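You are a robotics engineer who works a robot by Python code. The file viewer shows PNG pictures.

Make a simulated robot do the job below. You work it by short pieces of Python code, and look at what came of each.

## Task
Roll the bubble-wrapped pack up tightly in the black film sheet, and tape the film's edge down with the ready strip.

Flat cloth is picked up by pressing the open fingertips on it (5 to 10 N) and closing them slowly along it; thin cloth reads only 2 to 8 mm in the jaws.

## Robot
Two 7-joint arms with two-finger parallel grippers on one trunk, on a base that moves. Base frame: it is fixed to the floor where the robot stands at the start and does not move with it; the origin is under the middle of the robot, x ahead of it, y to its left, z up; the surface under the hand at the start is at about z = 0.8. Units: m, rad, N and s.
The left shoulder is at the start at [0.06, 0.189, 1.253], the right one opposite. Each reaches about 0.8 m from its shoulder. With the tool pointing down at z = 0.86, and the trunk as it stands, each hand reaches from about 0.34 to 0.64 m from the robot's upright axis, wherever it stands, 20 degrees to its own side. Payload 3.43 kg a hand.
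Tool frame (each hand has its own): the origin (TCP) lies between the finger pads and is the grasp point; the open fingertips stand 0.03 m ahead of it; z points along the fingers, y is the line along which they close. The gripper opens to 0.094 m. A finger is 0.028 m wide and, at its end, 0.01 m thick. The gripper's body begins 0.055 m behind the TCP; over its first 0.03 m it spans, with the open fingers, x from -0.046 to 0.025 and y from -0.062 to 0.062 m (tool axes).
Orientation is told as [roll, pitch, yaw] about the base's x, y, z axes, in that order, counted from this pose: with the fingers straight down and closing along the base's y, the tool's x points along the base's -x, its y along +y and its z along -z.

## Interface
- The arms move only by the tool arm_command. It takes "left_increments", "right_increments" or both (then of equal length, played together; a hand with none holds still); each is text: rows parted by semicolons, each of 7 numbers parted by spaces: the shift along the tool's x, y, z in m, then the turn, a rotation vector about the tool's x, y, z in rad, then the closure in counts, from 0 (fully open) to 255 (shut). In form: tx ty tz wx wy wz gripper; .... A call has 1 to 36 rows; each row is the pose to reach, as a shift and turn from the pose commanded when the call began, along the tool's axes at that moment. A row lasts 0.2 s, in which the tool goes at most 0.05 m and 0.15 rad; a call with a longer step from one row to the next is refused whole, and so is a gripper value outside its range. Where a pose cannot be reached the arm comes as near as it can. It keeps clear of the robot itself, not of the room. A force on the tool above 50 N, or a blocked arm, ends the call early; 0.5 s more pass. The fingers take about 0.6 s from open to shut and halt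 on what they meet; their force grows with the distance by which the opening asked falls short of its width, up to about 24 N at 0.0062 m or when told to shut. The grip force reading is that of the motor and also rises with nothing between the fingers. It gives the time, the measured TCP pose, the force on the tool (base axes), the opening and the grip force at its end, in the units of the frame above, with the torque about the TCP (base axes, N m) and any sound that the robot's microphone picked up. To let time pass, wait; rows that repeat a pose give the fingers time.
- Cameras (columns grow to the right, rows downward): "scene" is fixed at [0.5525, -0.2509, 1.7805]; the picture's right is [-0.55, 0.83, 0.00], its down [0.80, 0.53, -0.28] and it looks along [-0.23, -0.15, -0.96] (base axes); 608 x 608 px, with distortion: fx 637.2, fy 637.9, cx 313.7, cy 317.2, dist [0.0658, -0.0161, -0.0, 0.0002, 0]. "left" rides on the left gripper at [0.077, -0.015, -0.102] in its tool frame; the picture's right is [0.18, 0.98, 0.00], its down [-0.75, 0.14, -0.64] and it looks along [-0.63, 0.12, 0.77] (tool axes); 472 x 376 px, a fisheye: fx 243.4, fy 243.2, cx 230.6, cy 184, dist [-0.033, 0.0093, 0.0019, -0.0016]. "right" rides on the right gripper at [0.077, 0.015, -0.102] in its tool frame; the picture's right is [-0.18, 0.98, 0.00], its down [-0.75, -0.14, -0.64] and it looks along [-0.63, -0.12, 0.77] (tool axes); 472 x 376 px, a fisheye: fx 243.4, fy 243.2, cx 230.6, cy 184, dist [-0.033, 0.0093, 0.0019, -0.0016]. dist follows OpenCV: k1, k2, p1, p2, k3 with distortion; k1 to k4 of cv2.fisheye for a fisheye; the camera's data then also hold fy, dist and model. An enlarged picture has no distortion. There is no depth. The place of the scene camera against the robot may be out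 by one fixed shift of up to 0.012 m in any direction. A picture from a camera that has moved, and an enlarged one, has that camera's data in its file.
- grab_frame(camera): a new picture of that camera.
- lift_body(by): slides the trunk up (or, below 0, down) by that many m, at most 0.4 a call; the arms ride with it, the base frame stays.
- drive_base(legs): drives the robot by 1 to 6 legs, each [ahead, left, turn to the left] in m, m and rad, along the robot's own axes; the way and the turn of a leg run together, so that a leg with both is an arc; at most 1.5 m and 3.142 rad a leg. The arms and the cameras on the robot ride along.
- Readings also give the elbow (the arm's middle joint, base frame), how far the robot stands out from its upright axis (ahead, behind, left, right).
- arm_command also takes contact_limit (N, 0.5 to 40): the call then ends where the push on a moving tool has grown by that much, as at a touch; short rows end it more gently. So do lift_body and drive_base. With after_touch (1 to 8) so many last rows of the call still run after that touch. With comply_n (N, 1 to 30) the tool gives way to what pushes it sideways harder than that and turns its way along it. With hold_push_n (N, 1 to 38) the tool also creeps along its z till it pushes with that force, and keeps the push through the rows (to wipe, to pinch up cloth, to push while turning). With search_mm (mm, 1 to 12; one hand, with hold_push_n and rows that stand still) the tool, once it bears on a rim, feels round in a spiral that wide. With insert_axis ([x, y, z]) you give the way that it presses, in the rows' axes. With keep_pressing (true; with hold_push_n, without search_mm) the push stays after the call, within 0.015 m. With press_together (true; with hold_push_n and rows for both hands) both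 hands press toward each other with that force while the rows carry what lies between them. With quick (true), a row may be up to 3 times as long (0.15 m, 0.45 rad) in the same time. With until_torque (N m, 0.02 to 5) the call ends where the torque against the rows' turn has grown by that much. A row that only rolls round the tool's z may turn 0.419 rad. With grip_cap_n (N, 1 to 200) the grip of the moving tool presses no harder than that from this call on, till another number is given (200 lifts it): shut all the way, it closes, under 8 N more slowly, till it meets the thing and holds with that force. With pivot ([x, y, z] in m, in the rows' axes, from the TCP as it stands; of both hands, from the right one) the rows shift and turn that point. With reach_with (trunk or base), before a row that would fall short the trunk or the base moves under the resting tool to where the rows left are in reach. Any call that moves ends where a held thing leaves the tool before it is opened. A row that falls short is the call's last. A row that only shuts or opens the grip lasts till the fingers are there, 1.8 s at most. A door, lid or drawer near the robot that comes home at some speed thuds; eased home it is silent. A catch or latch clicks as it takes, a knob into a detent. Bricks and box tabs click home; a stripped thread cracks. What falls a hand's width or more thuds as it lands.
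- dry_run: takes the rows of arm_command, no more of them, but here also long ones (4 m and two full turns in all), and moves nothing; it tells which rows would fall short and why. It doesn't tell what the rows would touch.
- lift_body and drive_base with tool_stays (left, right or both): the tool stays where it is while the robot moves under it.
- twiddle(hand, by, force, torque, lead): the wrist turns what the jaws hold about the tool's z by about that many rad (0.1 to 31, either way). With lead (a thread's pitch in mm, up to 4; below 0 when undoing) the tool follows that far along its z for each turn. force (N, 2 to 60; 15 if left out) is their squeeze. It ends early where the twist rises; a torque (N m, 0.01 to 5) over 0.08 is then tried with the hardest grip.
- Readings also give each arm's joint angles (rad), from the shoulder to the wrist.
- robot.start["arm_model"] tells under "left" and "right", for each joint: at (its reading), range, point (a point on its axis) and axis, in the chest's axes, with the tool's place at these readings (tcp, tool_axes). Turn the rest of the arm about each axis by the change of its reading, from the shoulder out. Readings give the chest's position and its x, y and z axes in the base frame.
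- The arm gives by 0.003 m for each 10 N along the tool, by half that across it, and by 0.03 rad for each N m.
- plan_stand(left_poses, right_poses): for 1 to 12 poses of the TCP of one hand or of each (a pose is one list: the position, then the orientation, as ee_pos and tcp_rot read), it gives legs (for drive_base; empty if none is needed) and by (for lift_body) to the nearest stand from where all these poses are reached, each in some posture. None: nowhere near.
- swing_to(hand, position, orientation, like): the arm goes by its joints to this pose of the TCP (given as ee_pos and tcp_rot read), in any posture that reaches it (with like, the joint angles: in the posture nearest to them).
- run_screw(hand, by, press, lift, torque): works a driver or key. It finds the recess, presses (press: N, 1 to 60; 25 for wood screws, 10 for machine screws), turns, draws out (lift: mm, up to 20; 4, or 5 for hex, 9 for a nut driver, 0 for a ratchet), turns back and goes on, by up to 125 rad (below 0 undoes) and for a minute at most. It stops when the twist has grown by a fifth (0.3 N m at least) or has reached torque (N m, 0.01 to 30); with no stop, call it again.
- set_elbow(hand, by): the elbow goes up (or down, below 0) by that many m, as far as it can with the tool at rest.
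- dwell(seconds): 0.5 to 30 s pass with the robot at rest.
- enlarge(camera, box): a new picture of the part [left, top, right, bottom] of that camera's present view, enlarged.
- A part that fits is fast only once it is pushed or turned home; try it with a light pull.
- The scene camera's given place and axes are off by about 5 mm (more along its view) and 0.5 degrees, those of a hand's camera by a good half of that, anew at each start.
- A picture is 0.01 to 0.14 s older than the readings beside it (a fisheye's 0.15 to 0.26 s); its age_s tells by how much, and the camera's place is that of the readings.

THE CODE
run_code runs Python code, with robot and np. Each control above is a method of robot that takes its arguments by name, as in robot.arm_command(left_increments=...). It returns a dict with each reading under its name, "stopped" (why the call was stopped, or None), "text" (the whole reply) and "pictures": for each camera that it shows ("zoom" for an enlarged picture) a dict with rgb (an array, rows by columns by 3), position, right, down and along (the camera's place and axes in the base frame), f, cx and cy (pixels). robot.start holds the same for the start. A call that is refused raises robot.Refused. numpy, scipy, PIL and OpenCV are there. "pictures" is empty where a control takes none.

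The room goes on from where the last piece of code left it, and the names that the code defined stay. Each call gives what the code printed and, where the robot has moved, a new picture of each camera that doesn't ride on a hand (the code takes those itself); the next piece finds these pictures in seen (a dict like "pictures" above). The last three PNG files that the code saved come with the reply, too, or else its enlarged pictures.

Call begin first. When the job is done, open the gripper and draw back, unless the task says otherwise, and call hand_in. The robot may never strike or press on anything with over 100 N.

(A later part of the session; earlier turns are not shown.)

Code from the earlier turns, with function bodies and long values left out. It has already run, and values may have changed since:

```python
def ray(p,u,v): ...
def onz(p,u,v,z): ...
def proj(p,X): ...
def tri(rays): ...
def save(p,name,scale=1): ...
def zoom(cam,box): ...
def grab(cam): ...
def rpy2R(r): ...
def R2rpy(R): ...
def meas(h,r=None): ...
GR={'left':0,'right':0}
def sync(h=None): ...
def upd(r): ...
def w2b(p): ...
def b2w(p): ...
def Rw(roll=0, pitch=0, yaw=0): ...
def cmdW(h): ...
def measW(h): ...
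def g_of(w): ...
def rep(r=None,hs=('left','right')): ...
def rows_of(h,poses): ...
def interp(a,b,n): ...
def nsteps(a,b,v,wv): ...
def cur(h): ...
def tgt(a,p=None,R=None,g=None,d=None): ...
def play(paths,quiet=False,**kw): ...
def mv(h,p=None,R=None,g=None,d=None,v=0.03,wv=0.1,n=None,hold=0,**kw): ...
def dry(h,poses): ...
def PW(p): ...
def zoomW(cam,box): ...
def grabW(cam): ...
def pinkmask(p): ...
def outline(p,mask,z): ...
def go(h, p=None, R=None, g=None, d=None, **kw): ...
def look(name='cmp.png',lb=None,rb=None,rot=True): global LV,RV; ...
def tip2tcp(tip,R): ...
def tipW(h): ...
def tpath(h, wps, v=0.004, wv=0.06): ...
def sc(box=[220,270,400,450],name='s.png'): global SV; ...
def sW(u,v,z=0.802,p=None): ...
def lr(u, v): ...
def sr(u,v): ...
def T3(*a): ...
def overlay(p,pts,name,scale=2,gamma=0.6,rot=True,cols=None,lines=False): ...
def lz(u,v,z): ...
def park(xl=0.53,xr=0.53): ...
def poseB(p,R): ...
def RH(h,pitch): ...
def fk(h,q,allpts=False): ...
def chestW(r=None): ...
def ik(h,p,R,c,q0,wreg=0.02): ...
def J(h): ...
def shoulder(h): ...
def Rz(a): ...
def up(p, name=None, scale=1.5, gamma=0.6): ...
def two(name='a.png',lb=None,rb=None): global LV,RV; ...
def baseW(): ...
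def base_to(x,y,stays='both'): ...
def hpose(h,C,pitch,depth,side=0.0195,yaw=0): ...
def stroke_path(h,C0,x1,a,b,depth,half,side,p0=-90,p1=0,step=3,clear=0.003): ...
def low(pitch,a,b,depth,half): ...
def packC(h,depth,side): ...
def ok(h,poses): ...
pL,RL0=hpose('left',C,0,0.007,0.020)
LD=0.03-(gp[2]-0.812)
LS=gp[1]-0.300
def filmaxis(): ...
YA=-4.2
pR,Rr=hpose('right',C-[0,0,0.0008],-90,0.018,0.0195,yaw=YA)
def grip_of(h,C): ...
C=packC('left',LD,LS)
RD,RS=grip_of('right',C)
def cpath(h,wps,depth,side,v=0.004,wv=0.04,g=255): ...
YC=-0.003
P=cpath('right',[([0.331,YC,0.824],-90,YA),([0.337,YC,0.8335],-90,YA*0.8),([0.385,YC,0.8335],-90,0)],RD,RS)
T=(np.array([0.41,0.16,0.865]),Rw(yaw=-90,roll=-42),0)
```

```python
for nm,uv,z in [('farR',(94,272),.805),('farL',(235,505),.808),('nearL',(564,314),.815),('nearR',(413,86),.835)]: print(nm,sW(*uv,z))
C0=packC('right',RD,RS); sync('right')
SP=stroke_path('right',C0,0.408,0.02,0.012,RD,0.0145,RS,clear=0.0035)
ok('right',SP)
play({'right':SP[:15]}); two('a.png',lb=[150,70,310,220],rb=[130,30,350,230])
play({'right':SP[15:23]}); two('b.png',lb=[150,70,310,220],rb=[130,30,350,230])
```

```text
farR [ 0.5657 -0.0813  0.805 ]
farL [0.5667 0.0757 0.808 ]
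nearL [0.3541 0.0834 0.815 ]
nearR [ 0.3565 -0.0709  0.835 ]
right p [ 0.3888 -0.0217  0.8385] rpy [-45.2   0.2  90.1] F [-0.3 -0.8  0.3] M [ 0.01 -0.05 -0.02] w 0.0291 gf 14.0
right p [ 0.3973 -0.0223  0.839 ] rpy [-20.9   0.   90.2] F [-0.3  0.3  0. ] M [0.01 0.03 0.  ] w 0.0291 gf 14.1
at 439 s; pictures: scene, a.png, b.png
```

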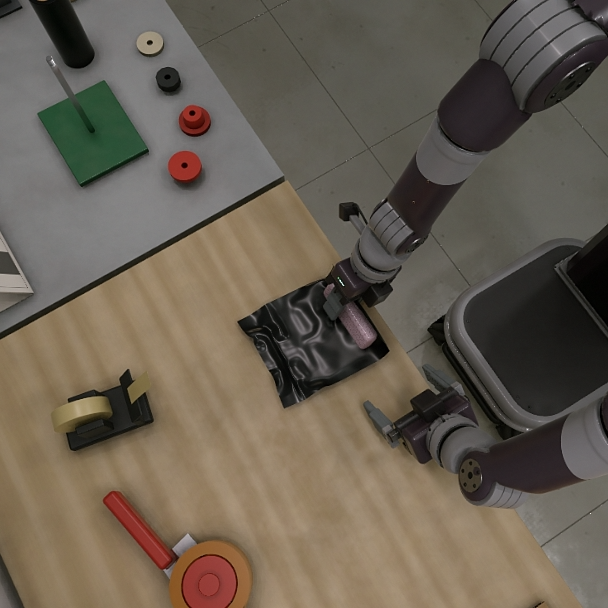

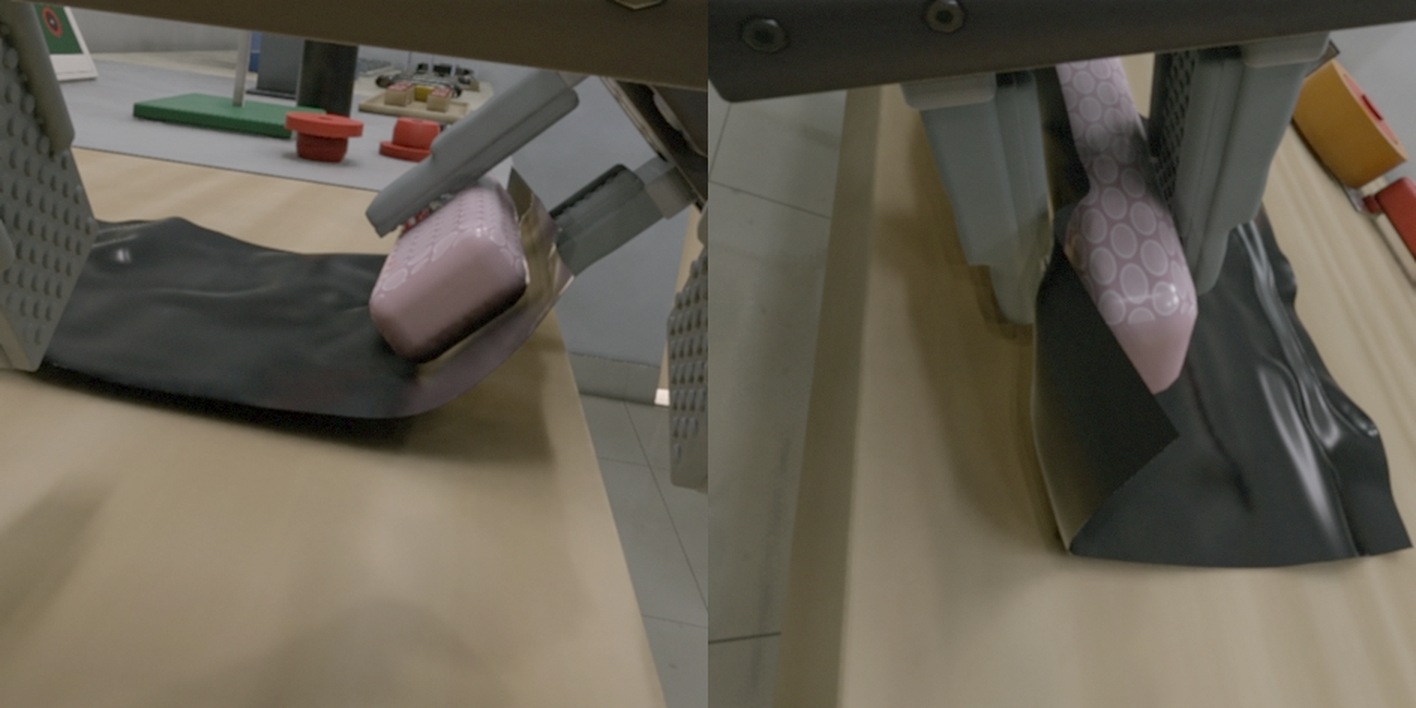

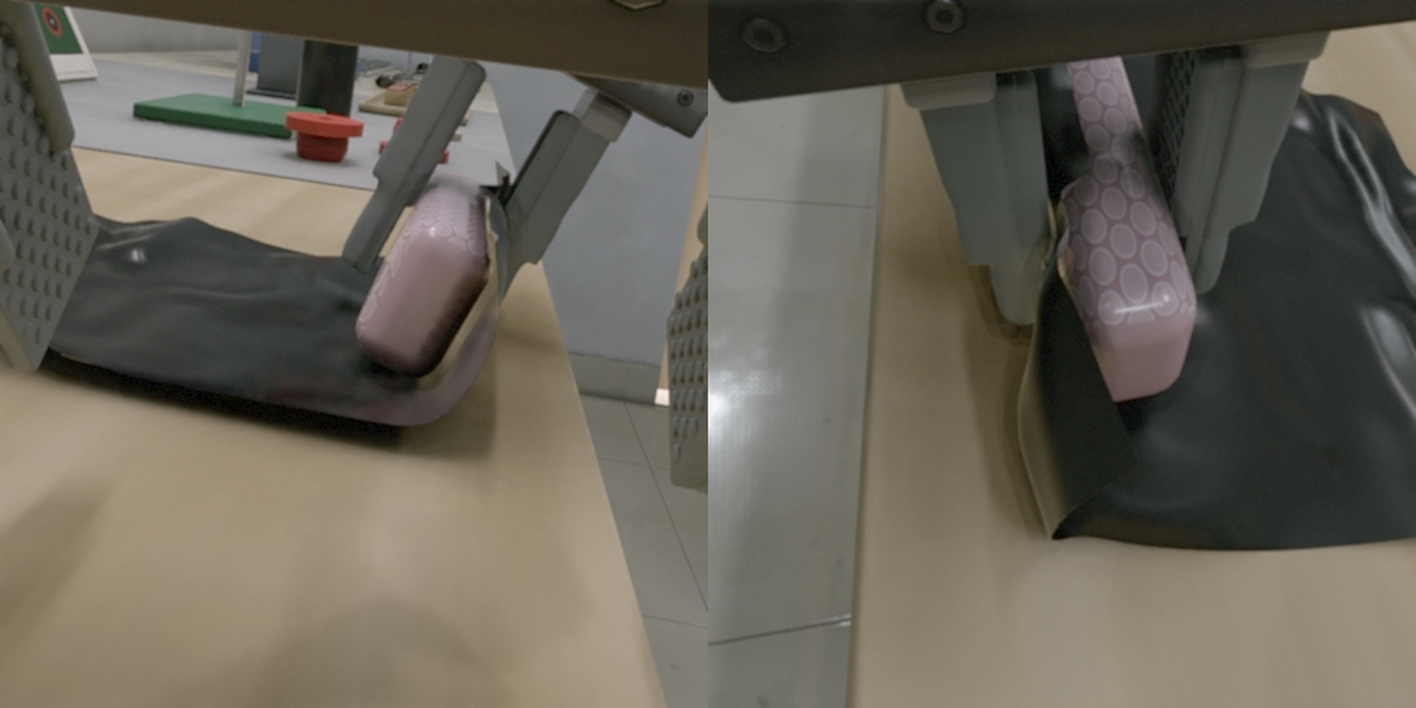

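```python
play({'right':SP[23:]})
mv('right',d=[0,0,-0.008],v=0.0015,contact_limit=3)
mv('right',n=1,hold=6,hold_push_n=6)
two('a.png',lb=[150,70,310,220],rb=[130,30,350,230]); sc(box=[200,230,420,450])
```

```text
right p [ 0.4079 -0.0211  0.8366] rpy [ 0.  -0.3 90. ] F [-0.1 -0.3 -0.1] M [-0.01 -0.02 -0.01] w 0.0291 gf 13.9

right p [ 0.4078 -0.0214  0.8327] rpy [ 0.  -0.2 90. ] F [ 0.1 -1.   1.4] M [-0.07  0.01  0.02] w 0.0291 gf 13.7
STOPPED stopped in row 5 (right hand): the force on the tool changed by as much as was asked; the commanded pose now lies on the row's line, as far along as the tool got
right p [ 0.4081 -0.0217  0.8319] rpy [-0.2 -0.1 90.1] F [-0.2  0.1  6.3] M [-0.09 -0.01  0.02] w 0.0291 gf 14.1
at 448 s; pictures: scene, a.png, s.png
```

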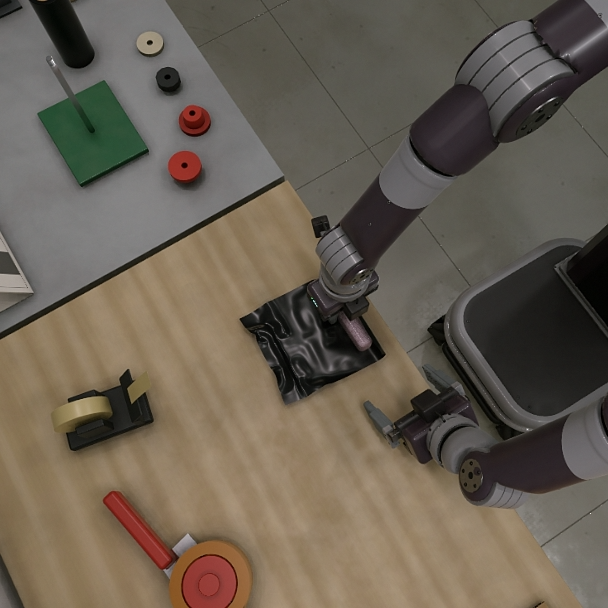

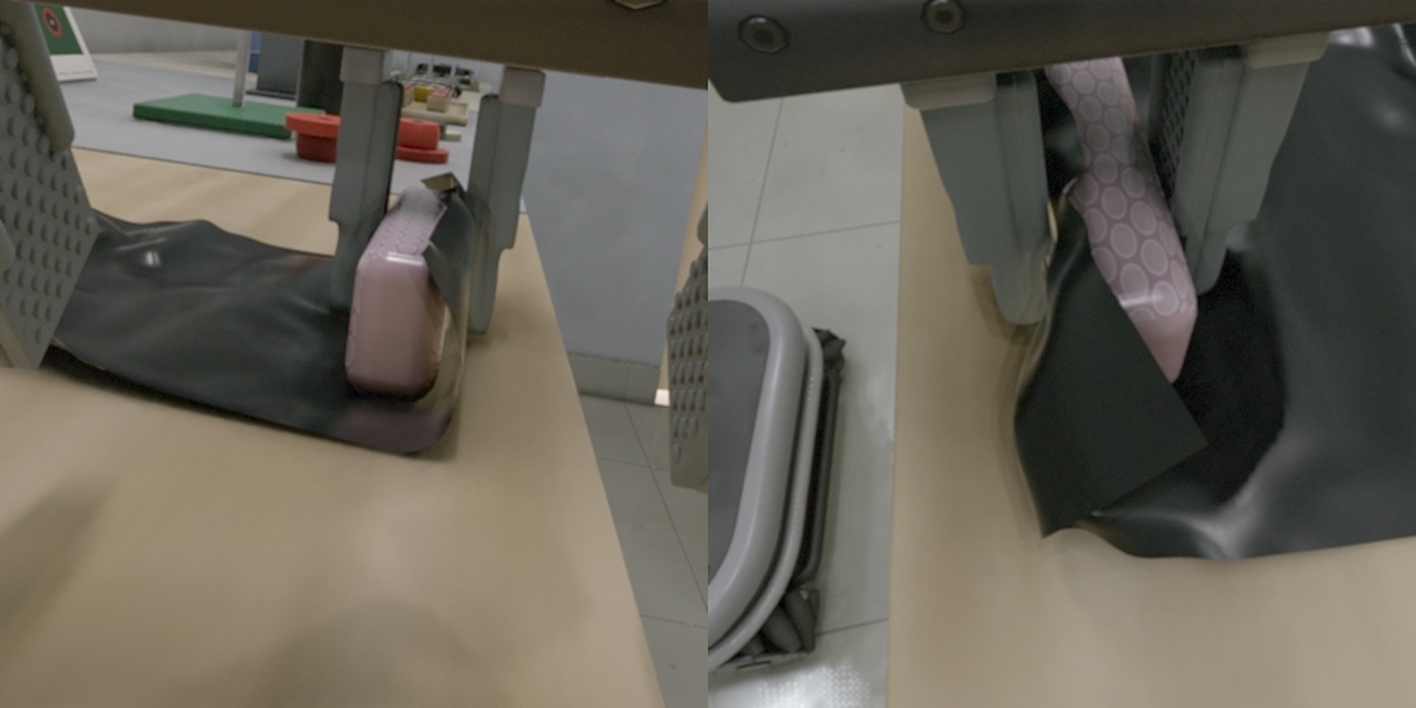

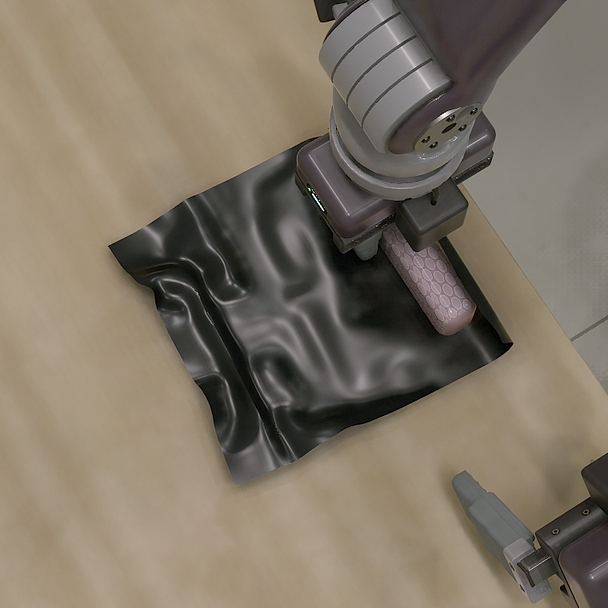

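```python
for nm,uv,z in [('farR',(108,246),.806),('farL',(235,483),.81),('Lbend',(513,345),.805),('Lmid',(400,407),.803),('Rmid',(240,170),.803),('R2',(305,140),.803)]: print(nm,sW(*uv,z))
print('left edge',[lz(u,v,0.802) for u,v in [(100,370),(200,398),(300,428),(400,452)]])
print('right edge',[lz(u,v,0.802) for u,v in [(1150,556),(1250,557),(1350,545),(1410,538)]])
print('pack',lz(392,262,0.838),lz(1150,310,0.838))
```

```text
farR [ 0.5511 -0.0902  0.806 ]
farL [0.5604 0.0657 0.81  ]
Lbend [0.3862 0.0817 0.805 ]
Lmid [0.4594 0.0774 0.803 ]
Rmid [ 0.4624 -0.0901  0.803 ]
R2 [ 0.4204 -0.0857  0.803 ]
left edge [array([0.4739, 0.0769, 0.802 ]), array([0.4472, 0.083 , 0.802 ]), array([0.4223, 0.0897, 0.802 ]), array([0.3997, 0.0929, 0.802 ])]
right edge [array([ 0.4062, -0.0864,  0.802 ]), array([ 0.4245, -0.09  ,  0.802 ]), array([ 0.4438, -0.0916,  0.802 ]), array([ 0.4556, -0.0926,  0.802 ])]
pack [0.4081 0.0719 0.838 ] [ 0.4114 -0.0548  0.838 ]
at 448 s; pictures: none, as the robot has not moved
```

```python
def ly(u,v,y):
    o,d=lr(u,v); return o+d*(y-o[1])/d[1]
print(ly(392,262,0.054),ly(388,398,0.052),ly(350,330,0.052),ly(432,330,0.052))
XE=0.3565
RD=0.0185
sync('right')
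P=cpath('right',[([0.408,YC,0.8235],0,0),([0.343,YC,0.823],0,0)],RD,RS)
ok('right',P); play({'right':P})
def level(h,g,x=0.33,z=0.92):
    # empty hand: upright -> level, in its own plane
    ys=shoulder(h)[1]
    go(h,p=[x,ys,z],R=RH(h,0),g=g,v=0.035,wv=0.13)
    path=[(np.array([x,ys,z]),RH(h,-a),g) for a in np.arange(6,91,6)]
    ok(h,path); play({h:path}); print(J(h))
def upright(h,g,x=0.33,z=0.92):
    ys=shoulder(h)[1]
    P=[(np.array([x,ys,z]),RH(h,-90),g)]; ok(h,P)
    go(h,p=[x,ys,z],R=RH(h,-90),g=g,v=0.03,wv=0.13)
    path=[(np.array([x,ys,z]),RH(h,-a),g) for a in np.arange(84,-1,-6)]
    ok(h,path); play({h:path}); print(J(h))
level('left',g_of(0.07))
```

```text
[0.4092 0.054  0.8337] [0.4056 0.052  0.7975] [0.4177 0.052  0.8138] [0.3969 0.052  0.8173]
right p [ 0.3413 -0.0226  0.8342] rpy [ 0.1  0.3 90. ] F [0.2 0.4 0.2] M [-0.02  0.01 -0.06] w 0.0291 gf 14.2
left p [0.33   0.3587 0.9208] rpy [ -0.4   0.1 -90.1] F [-0.8 -0.2  0. ] M [-0.02  0.01 -0.02] w 0.0698 gf 0.0
left p [0.329  0.3587 0.9193] rpy [ 89.7   0.3 -90.1] F [-0.4 -0.6  0.3] M [ 0.03 -0.01  0.01] w 0.0698 gf 0.1
[ 0.026  0.742  1.463  1.129 -0.017 -1.761 -1.581]
at 459 s; pictures: scene
```

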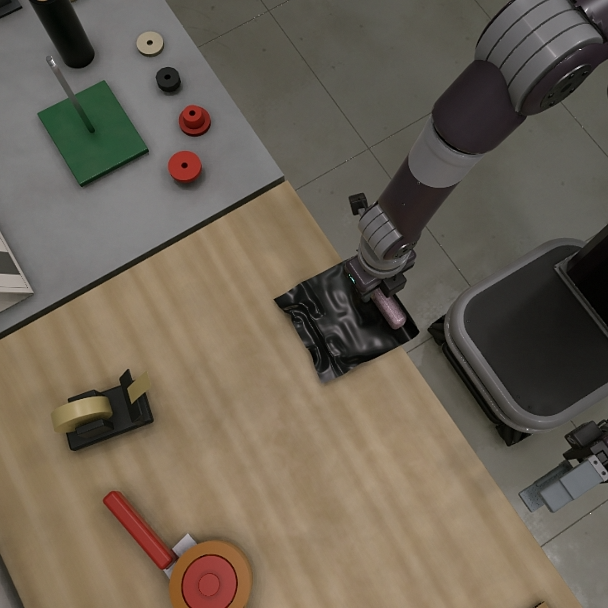

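```python
base_to(-0.178,-0.05,stays='right'); rep()
RL90=RH('left',-90)
C=packC('right',RD,RS); print(C)
g7=g_of(0.074)
pT,_=hpose('left',C,-90,0.007,0.0195)
P=[(np.array([0.285,0.13,0.83]),RL90,g7),(np.array([0.283,pT[1],C[2]]),RL90,g7),(pT,RL90,g7)]
ok('left',P)
mv('left',p=P[0][0],R=RL90,g=g7,v=0.02,quiet=True)
go('left',p=P[1][0],v=0.012); print(J('left'),J('right'))
two()
```

```text
base (array([-0.1776, -0.0522]), np.float64(-0.008394333261389275)) chest z 1.1978
left p [0.2862 0.1434 0.919 ] rpy [ 89.7   0.2 -90.1] F [-0.2 -0.8  0.2] M [0.   0.04 0.01] w 0.0698 gf 0.1
right p [ 0.344  -0.0141  0.8313] rpy [ 0.2  0.3 90.2] F [-0.6  0.3 -0.9] M [-0.03 -0.   -0.02] w 0.0291 gf 13.8
[0.3439 0.0061 0.8197]
left p [0.2842 0.0251 0.8197] rpy [ 90.    0.2 -90.1] F [-0.2  0.4  0.8] M [ 0.01 -0.   -0.01] w 0.075 gf 0.0
[-0.524  1.288  1.225  0.723  0.534 -1.655 -1.525] [-0.457  1.255  0.258  0.925 -0.007  0.707 -1.122]
at 472 s; pictures: scene, a.png
```

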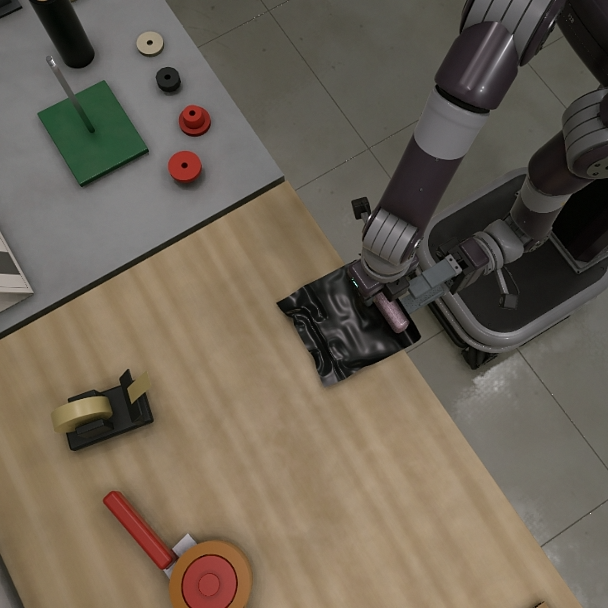

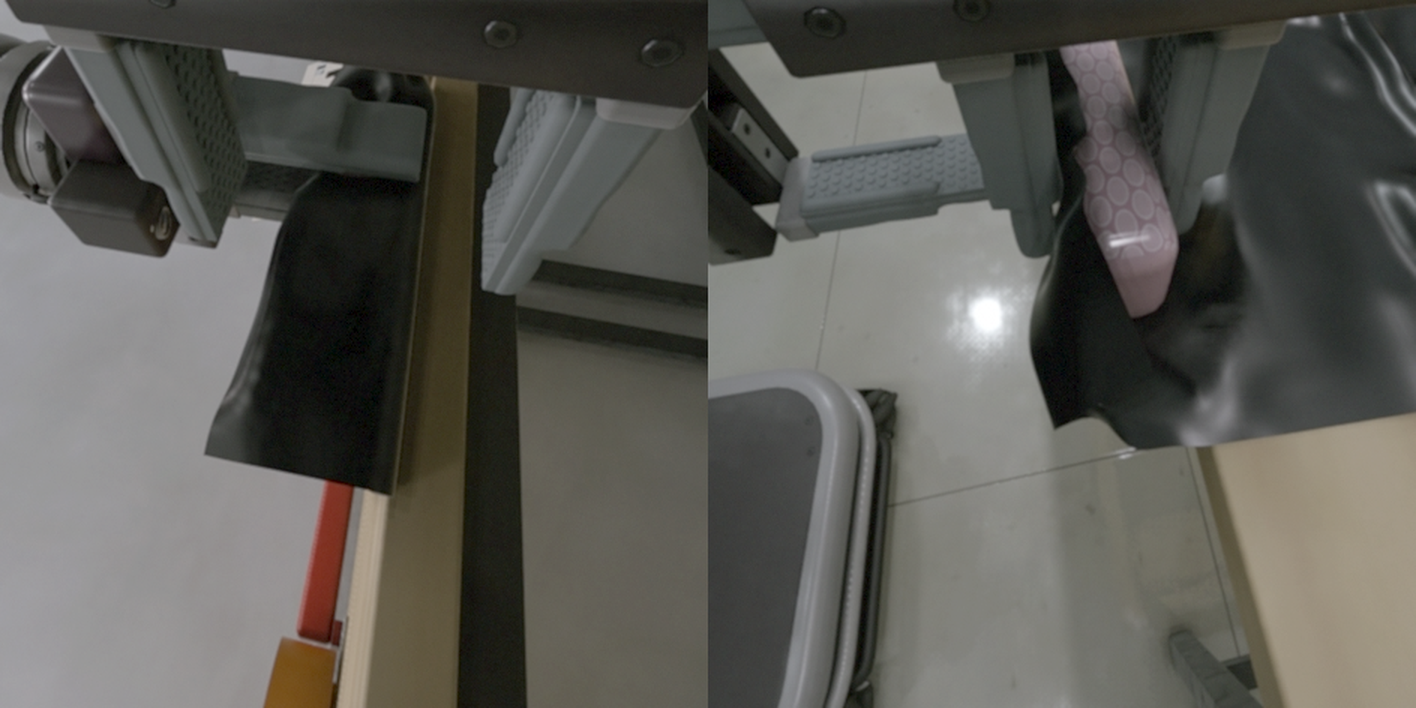

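```python
sync()
mv('right',d=[0,0,0.0025],n=2,quiet=True)
C=packC('right',RD,RS); print(C)
def take(h,C,depth,side,g_in,g_near,cap=14,wipe=0.003,back=0.02):
    # level hand: slide in along x, close lightly, wipe forward, clamp
    pT,R=hpose(h,C,-90,depth,side)
    go(h,p=pT-[back,0,0],R=R,g=g_in,v=0.005)
    mv(h,g=g_near,n=4,quiet=True)
    mv(h,p=pT-[wipe,0,0],v=0.003,quiet=True)
    return pT,R
pT,R=take('left',C,0.007,0.0195,g7,g_of(0.053))
two('a.png')
mv('left',g=255,n=1,hold=6,grip_cap_n=3); rep()
two('b.png')
```

```text
[0.342  0.0028 0.823 ]
left p [0.299  0.0234 0.8214] rpy [ 90.2  -0.6 -90.1] F [-0.5 -0.  -0.4] M [-0.01  0.   -0.02] w 0.075 gf 0.1
left p [0.3176 0.0235 0.8223] rpy [ 90.   -0.2 -90. ] F [ 1.8 -0.3  0. ] M [0.09 0.01 0.02] w 0.0425 gf 3.0
left p [0.3176 0.0235 0.8223] rpy [ 90.   -0.2 -90. ] F [ 1.8 -0.3  0. ] M [0.09 0.01 0.02] w 0.0425 gf 3.0
right p [ 0.3418 -0.0164  0.8339] rpy [ 0.2  0.3 90.3] F [-1.  -0.1  1.1] M [0.04 0.04 0.04] w 0.0291 gf 14.3
at 487 s; pictures: scene, a.png, b.png
```

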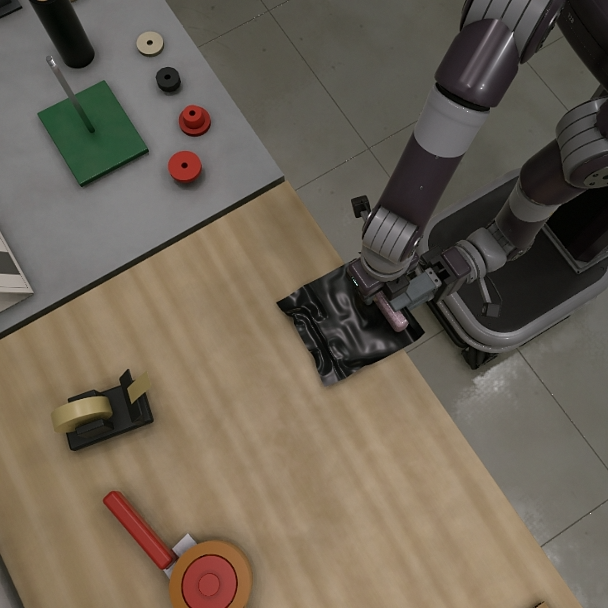

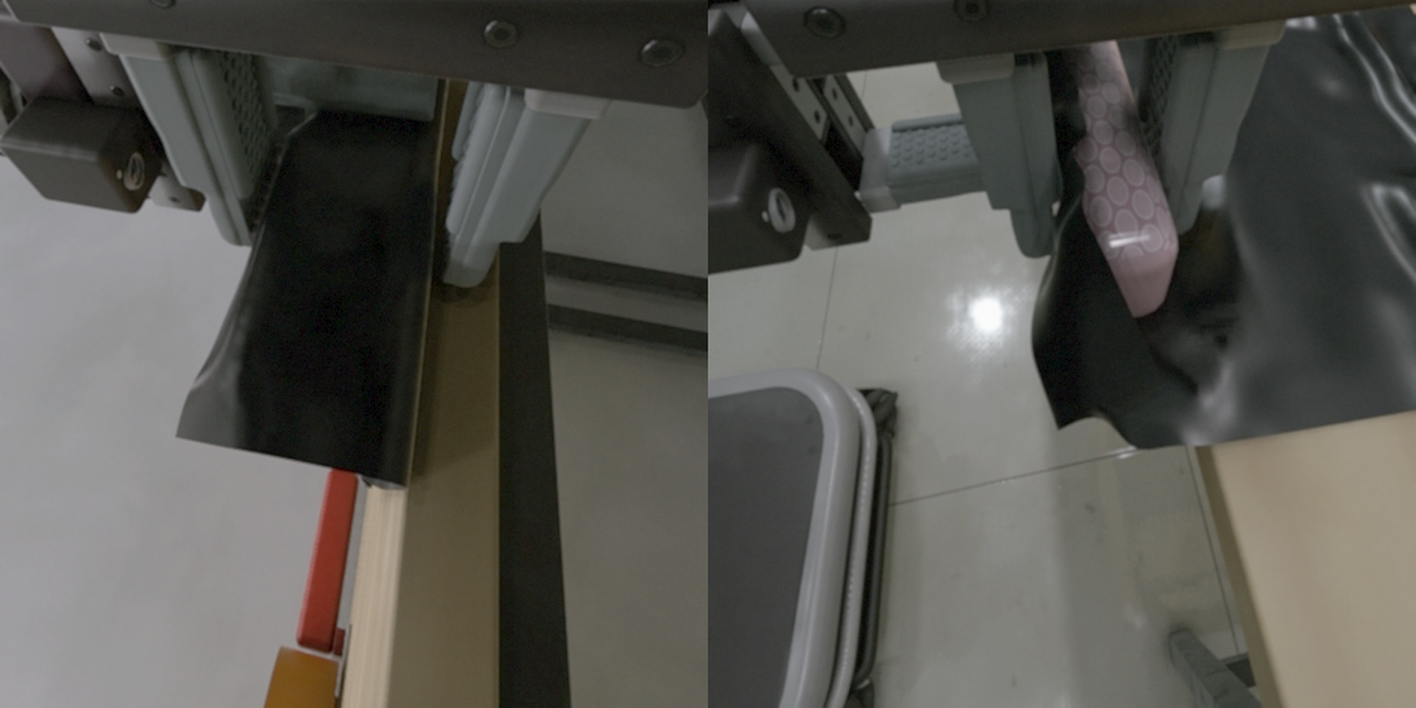

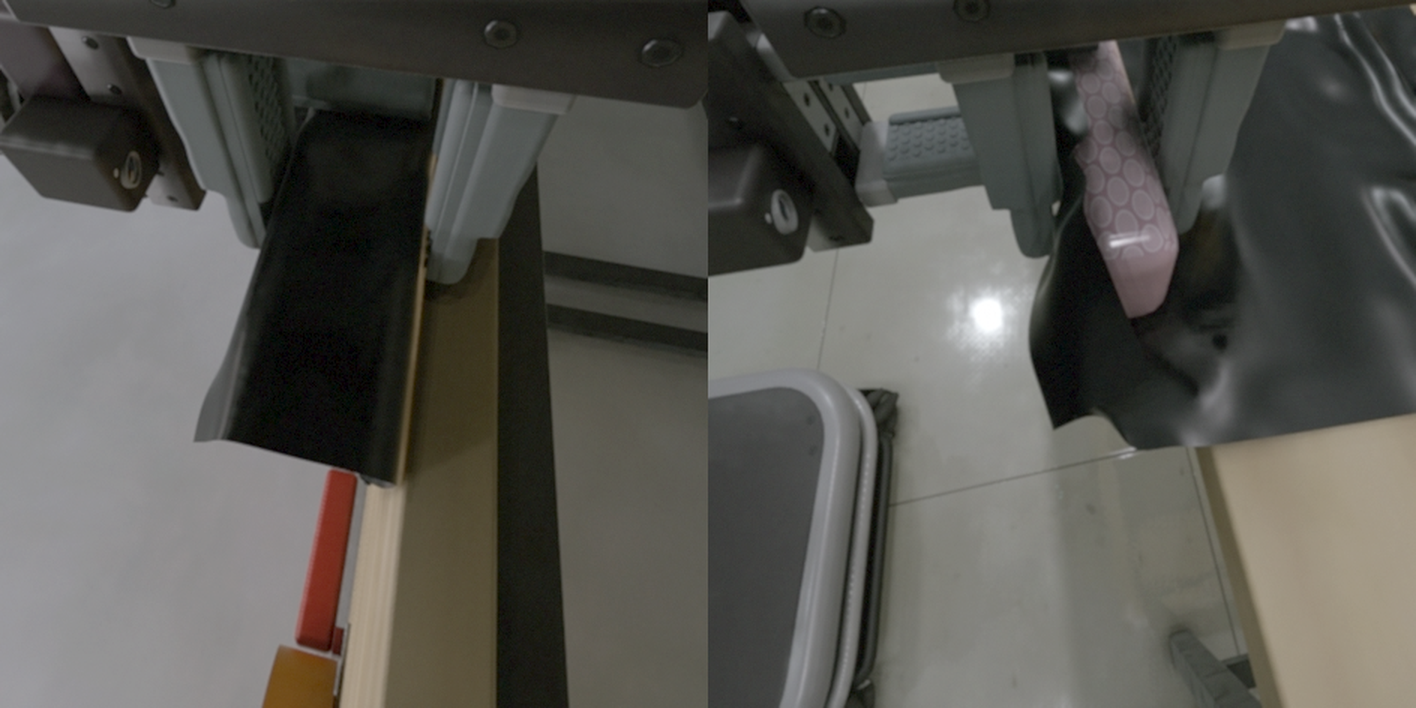

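```python
mv('left',d=[0.002,0,0],n=3,hold=1); 
mv('left',g=255,n=1,hold=4,grip_cap_n=14); rep()
C=packC('right',RD,RS); LD,LS=grip_of('left',C); print(C,LD,LS)
mv('right',g=g_of(0.040),n=3,hold=2,quiet=True)
mv('right',d=[0,-0.003,0.055],v=0.008,quiet=True)
rep(); two('a.png'); sc(box=[250,220,450,420])
```

```text
left p [0.3177 0.0233 0.8225] rpy [ 90.1  -0.2 -90. ] F [ 0.6  0.2 -0.5] M [ 0.02  0.03 -0.02] w 0.0425 gf 3.5
left p [0.3197 0.0233 0.8218] rpy [ 89.9  -0.1 -90. ] F [1.3 0.7 0.2] M [0.02 0.05 0.06] w 0.0421 gf 13.9
left p [0.3197 0.0233 0.8218] rpy [ 89.9  -0.1 -90. ] F [1.3 0.7 0.2] M [0.02 0.05 0.06] w 0.0421 gf 13.9
right p [ 0.3417 -0.0165  0.8336] rpy [ 0.2  0.3 90.3] F [-1.6 -1.3  1. ] M [ 0.01 -0.06  0.04] w 0.0291 gf 14.0
[0.3416 0.0036 0.822 ] 0.00814772845702473 0.019746148722167716
left p [0.3174 0.0237 0.8224] rpy [ 90.   -0.2 -90. ] F [ 0.2  0.3 -0.5] M [0.01 0.03 0.01] w 0.0421 gf 14.2
right p [ 0.3427 -0.0202  0.8913] rpy [ 0.1  0.3 90.4] F [ 0.4 -0.   0.1] M [-0.03 -0.03  0.01] w 0.0403 gf 0.2
at 500 s; pictures: scene, a.png, s.png
```

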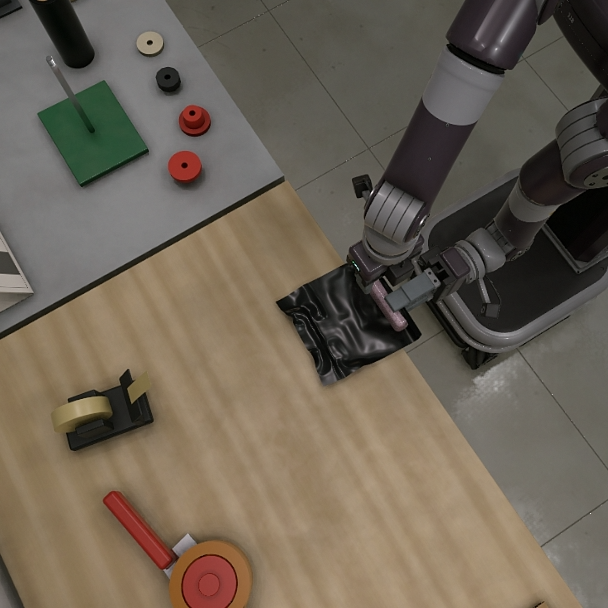

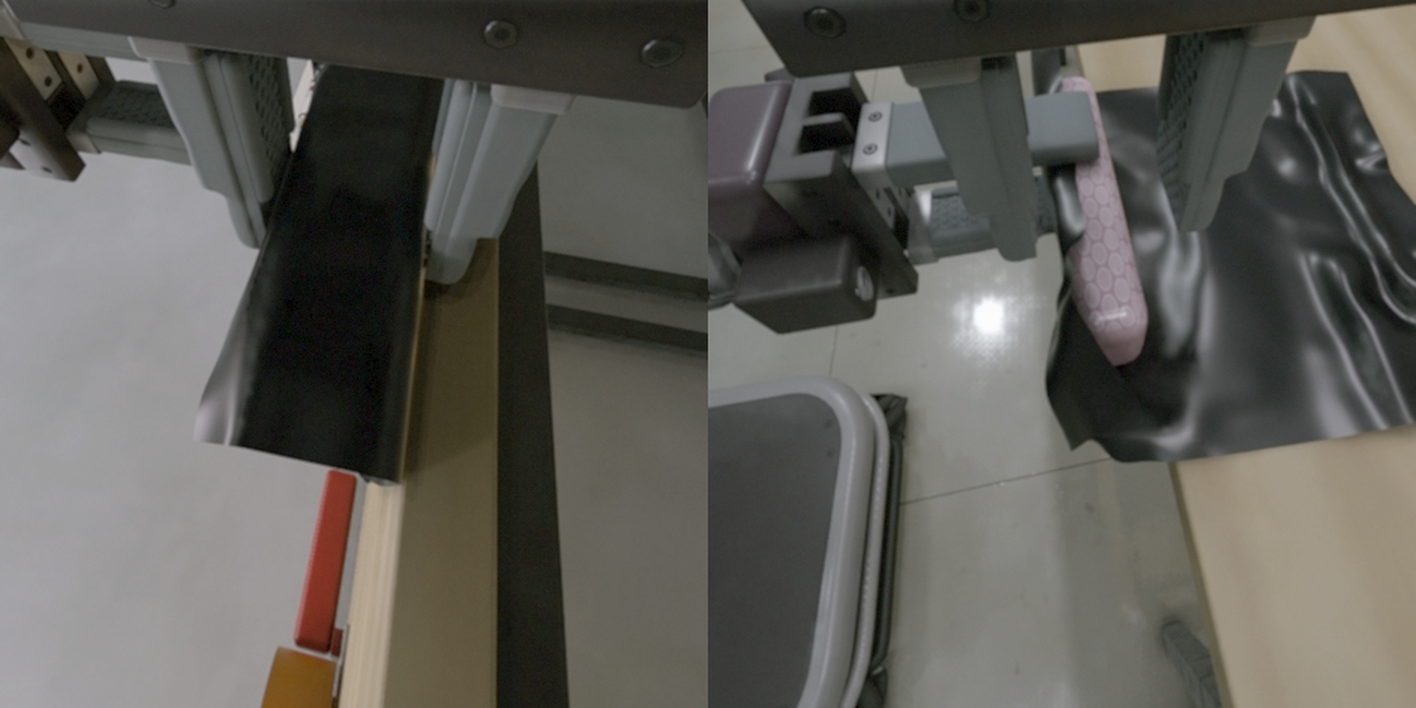

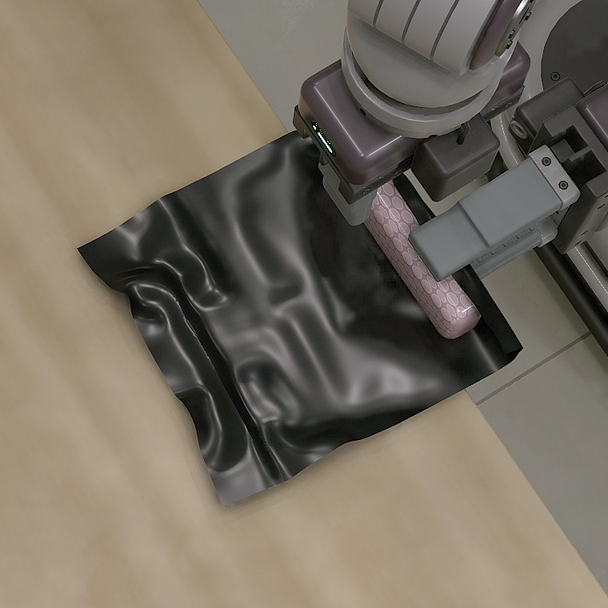

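```python
def edge_stroke(h,yc,x0,x1,a,b,depth,half,side,clear=0.002,step=3,p1=0):
    fing=[(depth,half),(depth,half+0.0085),(depth-0.004,half+0.0105),(depth-0.022,half+0.0105),(depth-0.022,half+0.015),(depth-0.07,half+0.018),(depth-0.085,0.062)]
    fing=np.array(fing); fing=np.vstack([np.linspace(fing[i],fing[i+1],12) for i in range(len(fing)-1)])
    out=[];info=[]
    for pit in np.arange(-90+step,p1+0.1,step):
        cz,sz=np.cos(np.radians(pit)),np.sin(np.radians(-pit))
        zc=0.8+clear+(a-0.005)*cz+(b-0.005)*sz+0.005
        X=fing[:,0]*sz-fing[:,1]*cz; Zf=zc-fing[:,0]*cz-fing[:,1]*sz
        s=(pit+90)/90; xc=x0+(x1-x0)*s
        m=Zf<0.8025
        if m.any(): xc=min(xc,XE-0.005-X[m].max())
        out.append((*hpose(h,[xc,yc,zc],pit,depth,side),255)); info.append((pit,round(xc,4),round(zc,4),round(xc+(a-0.005)*sz-(b-0.005)*cz,4)))
    return out,info
T=(np.array([0.37,-0.16,0.875]),Rw(yaw=90,roll=35),0); ok('right',[T]); go('right',p=T[0],R=T[1],g=0,v=0.025)
mv('left',d=[-0.003,0,0.001],n=2,quiet=True)
base_to(-0.16,0.0237-0.189); rep()
C0=packC('left',LD,LS); print(C0,shoulder('left'))
SP,info=edge_stroke('left',C0[1],C0[0]+0.002,XE+0.03,0.012,0.020,LD,0.021,LS,clear=0.0025)
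print(info[::3]); ok('left',SP)
T=(np.array([0.37,-0.155,0.865]),Rw(yaw=90,roll=42),0); ok('right',[T]); go('right',p=T[0],R=T[1],v=0.02)
two('a.png',lb=[130,30,350,230],rb=[160,70,320,220])
```

```text
right p [ 0.37   -0.1575  0.8725] rpy [ -0.1 -34.5  90.1] F [ 0.  -0.1  0.5] M [-0.02 -0.01 -0.01] w 0.0935 gf 0.1
base (array([-0.1635, -0.1568]), np.float64(-0.01439433326138928)) chest z 1.1972
left p [0.3153 0.0234 0.8238] rpy [ 90.   -0.2 -90.1] F [ 0.2  0.6 -0.5] M [-0.    0.01 -0.03] w 0.0421 gf 13.4
right p [ 0.3693 -0.1562  0.8725] rpy [ -0.1 -34.6  90.1] F [0.1 0.7 0.4] M [ 0.01  0.02 -0.01] w 0.0935 gf 0.1
[0.3371 0.0036 0.8239] [-0.098   0.0302  1.0973]
[(np.float64(-87.0), np.float64(0.3407), np.float64(0.8228), np.float64(0.3469)), (np.float64(-78.0), np.float64(0.3454), np.float64(0.8236), np.float64(0.3491)), (np.float64(-69.0), np.float64(0.3501), np.float64(0.824), np.float64(0.3513)), (np.float64(-60.0), np.float64(0.3549), np.float64(0.824), np.float64(0.3535)), (np.float64(-51.0), np.float64(0.3584), np.float64(0.8236), np.float64(0.3544)), (np.float64(-42.0), np.float64(0.3622), np.float64(0.8227), np.float64(0.3558)), (np.float64(-33.0), np.float64(0.366), np.float64(0.8215), np.float64(0.3572)), (np.float64(-24.0), np.float64(0.3709), np.float64(0.82), np.float64(0.36)), (np.float64(-15.0), np.float64(0.3786), np.float64(0.8181), np.float64(0.3659)), (np.float64(-6.0), np.float64(0.3833), np.float64(0.816), np.float64(0.3692))]
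right p [ 0.3686 -0.1555  0.8646] rpy [  0.1 -42.   89.6] F [-0.   0.1  0.5] M [-0.02  0.   -0.02] w 0.0935 gf 0.1
at 509 s; pictures: scene, a.png
```

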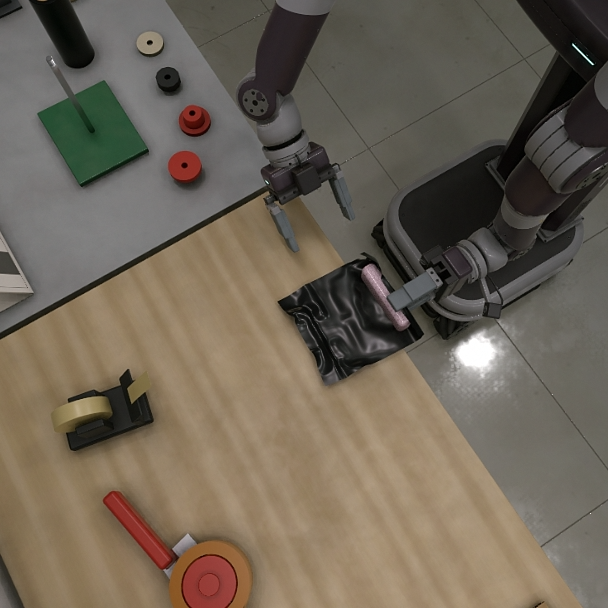

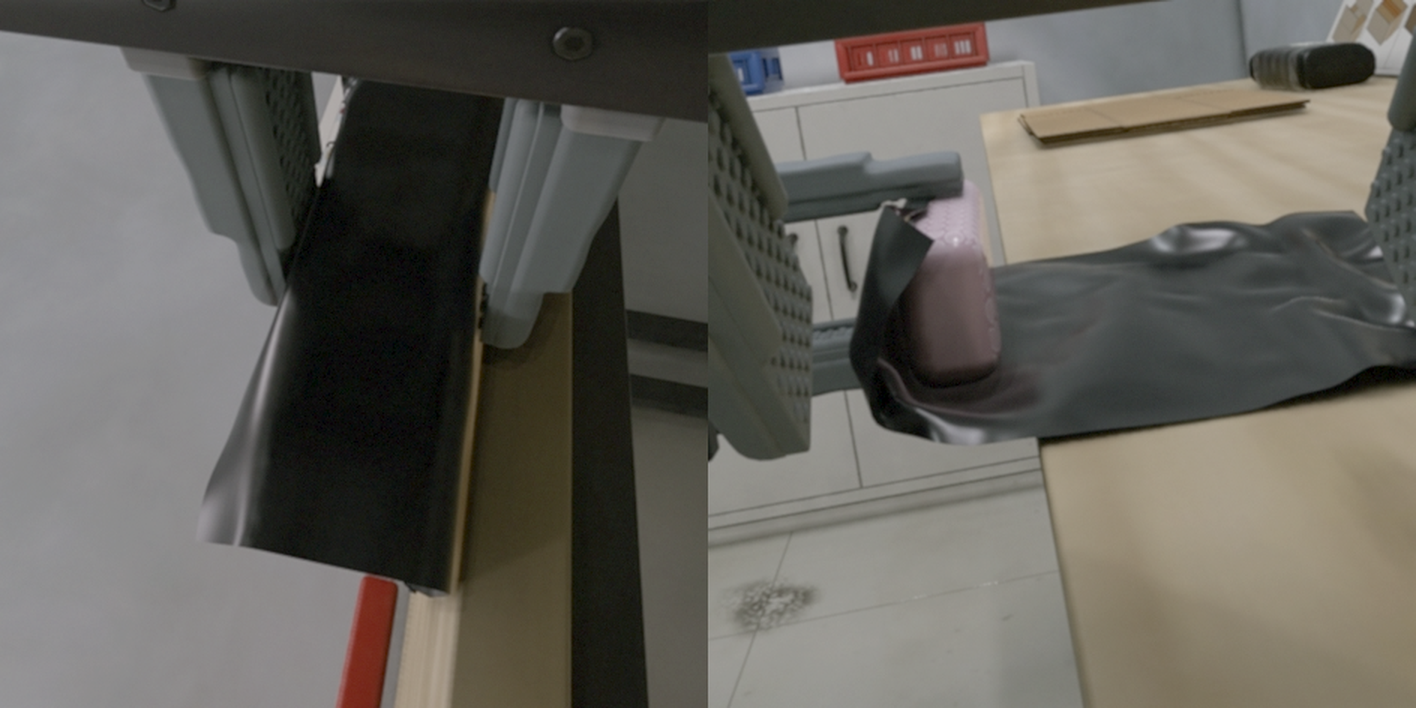

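```python
sync('left')
play({'left':SP[:15]}); two('a.png',lb=[130,30,350,230],rb=[160,70,320,220])
play({'left':SP[15:]})
mv('left',d=[0,0,-0.008],v=0.0015,contact_limit=3)
mv('left',n=1,hold=5,hold_push_n=5)
two('b.png',lb=[130,30,350,230],rb=[160,70,320,220]); sc(box=[240,220,440,420])
```

```text
left p [0.3454 0.0252 0.8391] rpy [ 45.3  -0.1 -90.1] F [-0.7 -0.7 -0.8] M [-0.   -0.01  0.  ] w 0.0421 gf 13.4
left p [0.3869 0.0249 0.837 ] rpy [ -0.2   0.2 -90.2] F [ 0.7 -0.8  0.3] M [ 0.03  0.03 -0.03] w 0.0422 gf 14.6

left p [0.3861 0.0248 0.8359] rpy [ -0.2   0.2 -90.2] F [ 0.7 -0.5  0.2] M [ 0.    0.   -0.03] w 0.0421 gf 13.8
STOPPED stopped in row 3 (left hand): the force on the tool changed by as much as was asked; the commanded pose now lies on the row's line, as far along as the tool got
left p [0.3862 0.0246 0.8355] rpy [ -0.2   0.2 -90.2] F [-0.3  0.4  4.1] M [0.04 0.08 0.  ] w 0.0421 gf 13.6
at 519 s; pictures: scene, a.png, b.png, s.png
```

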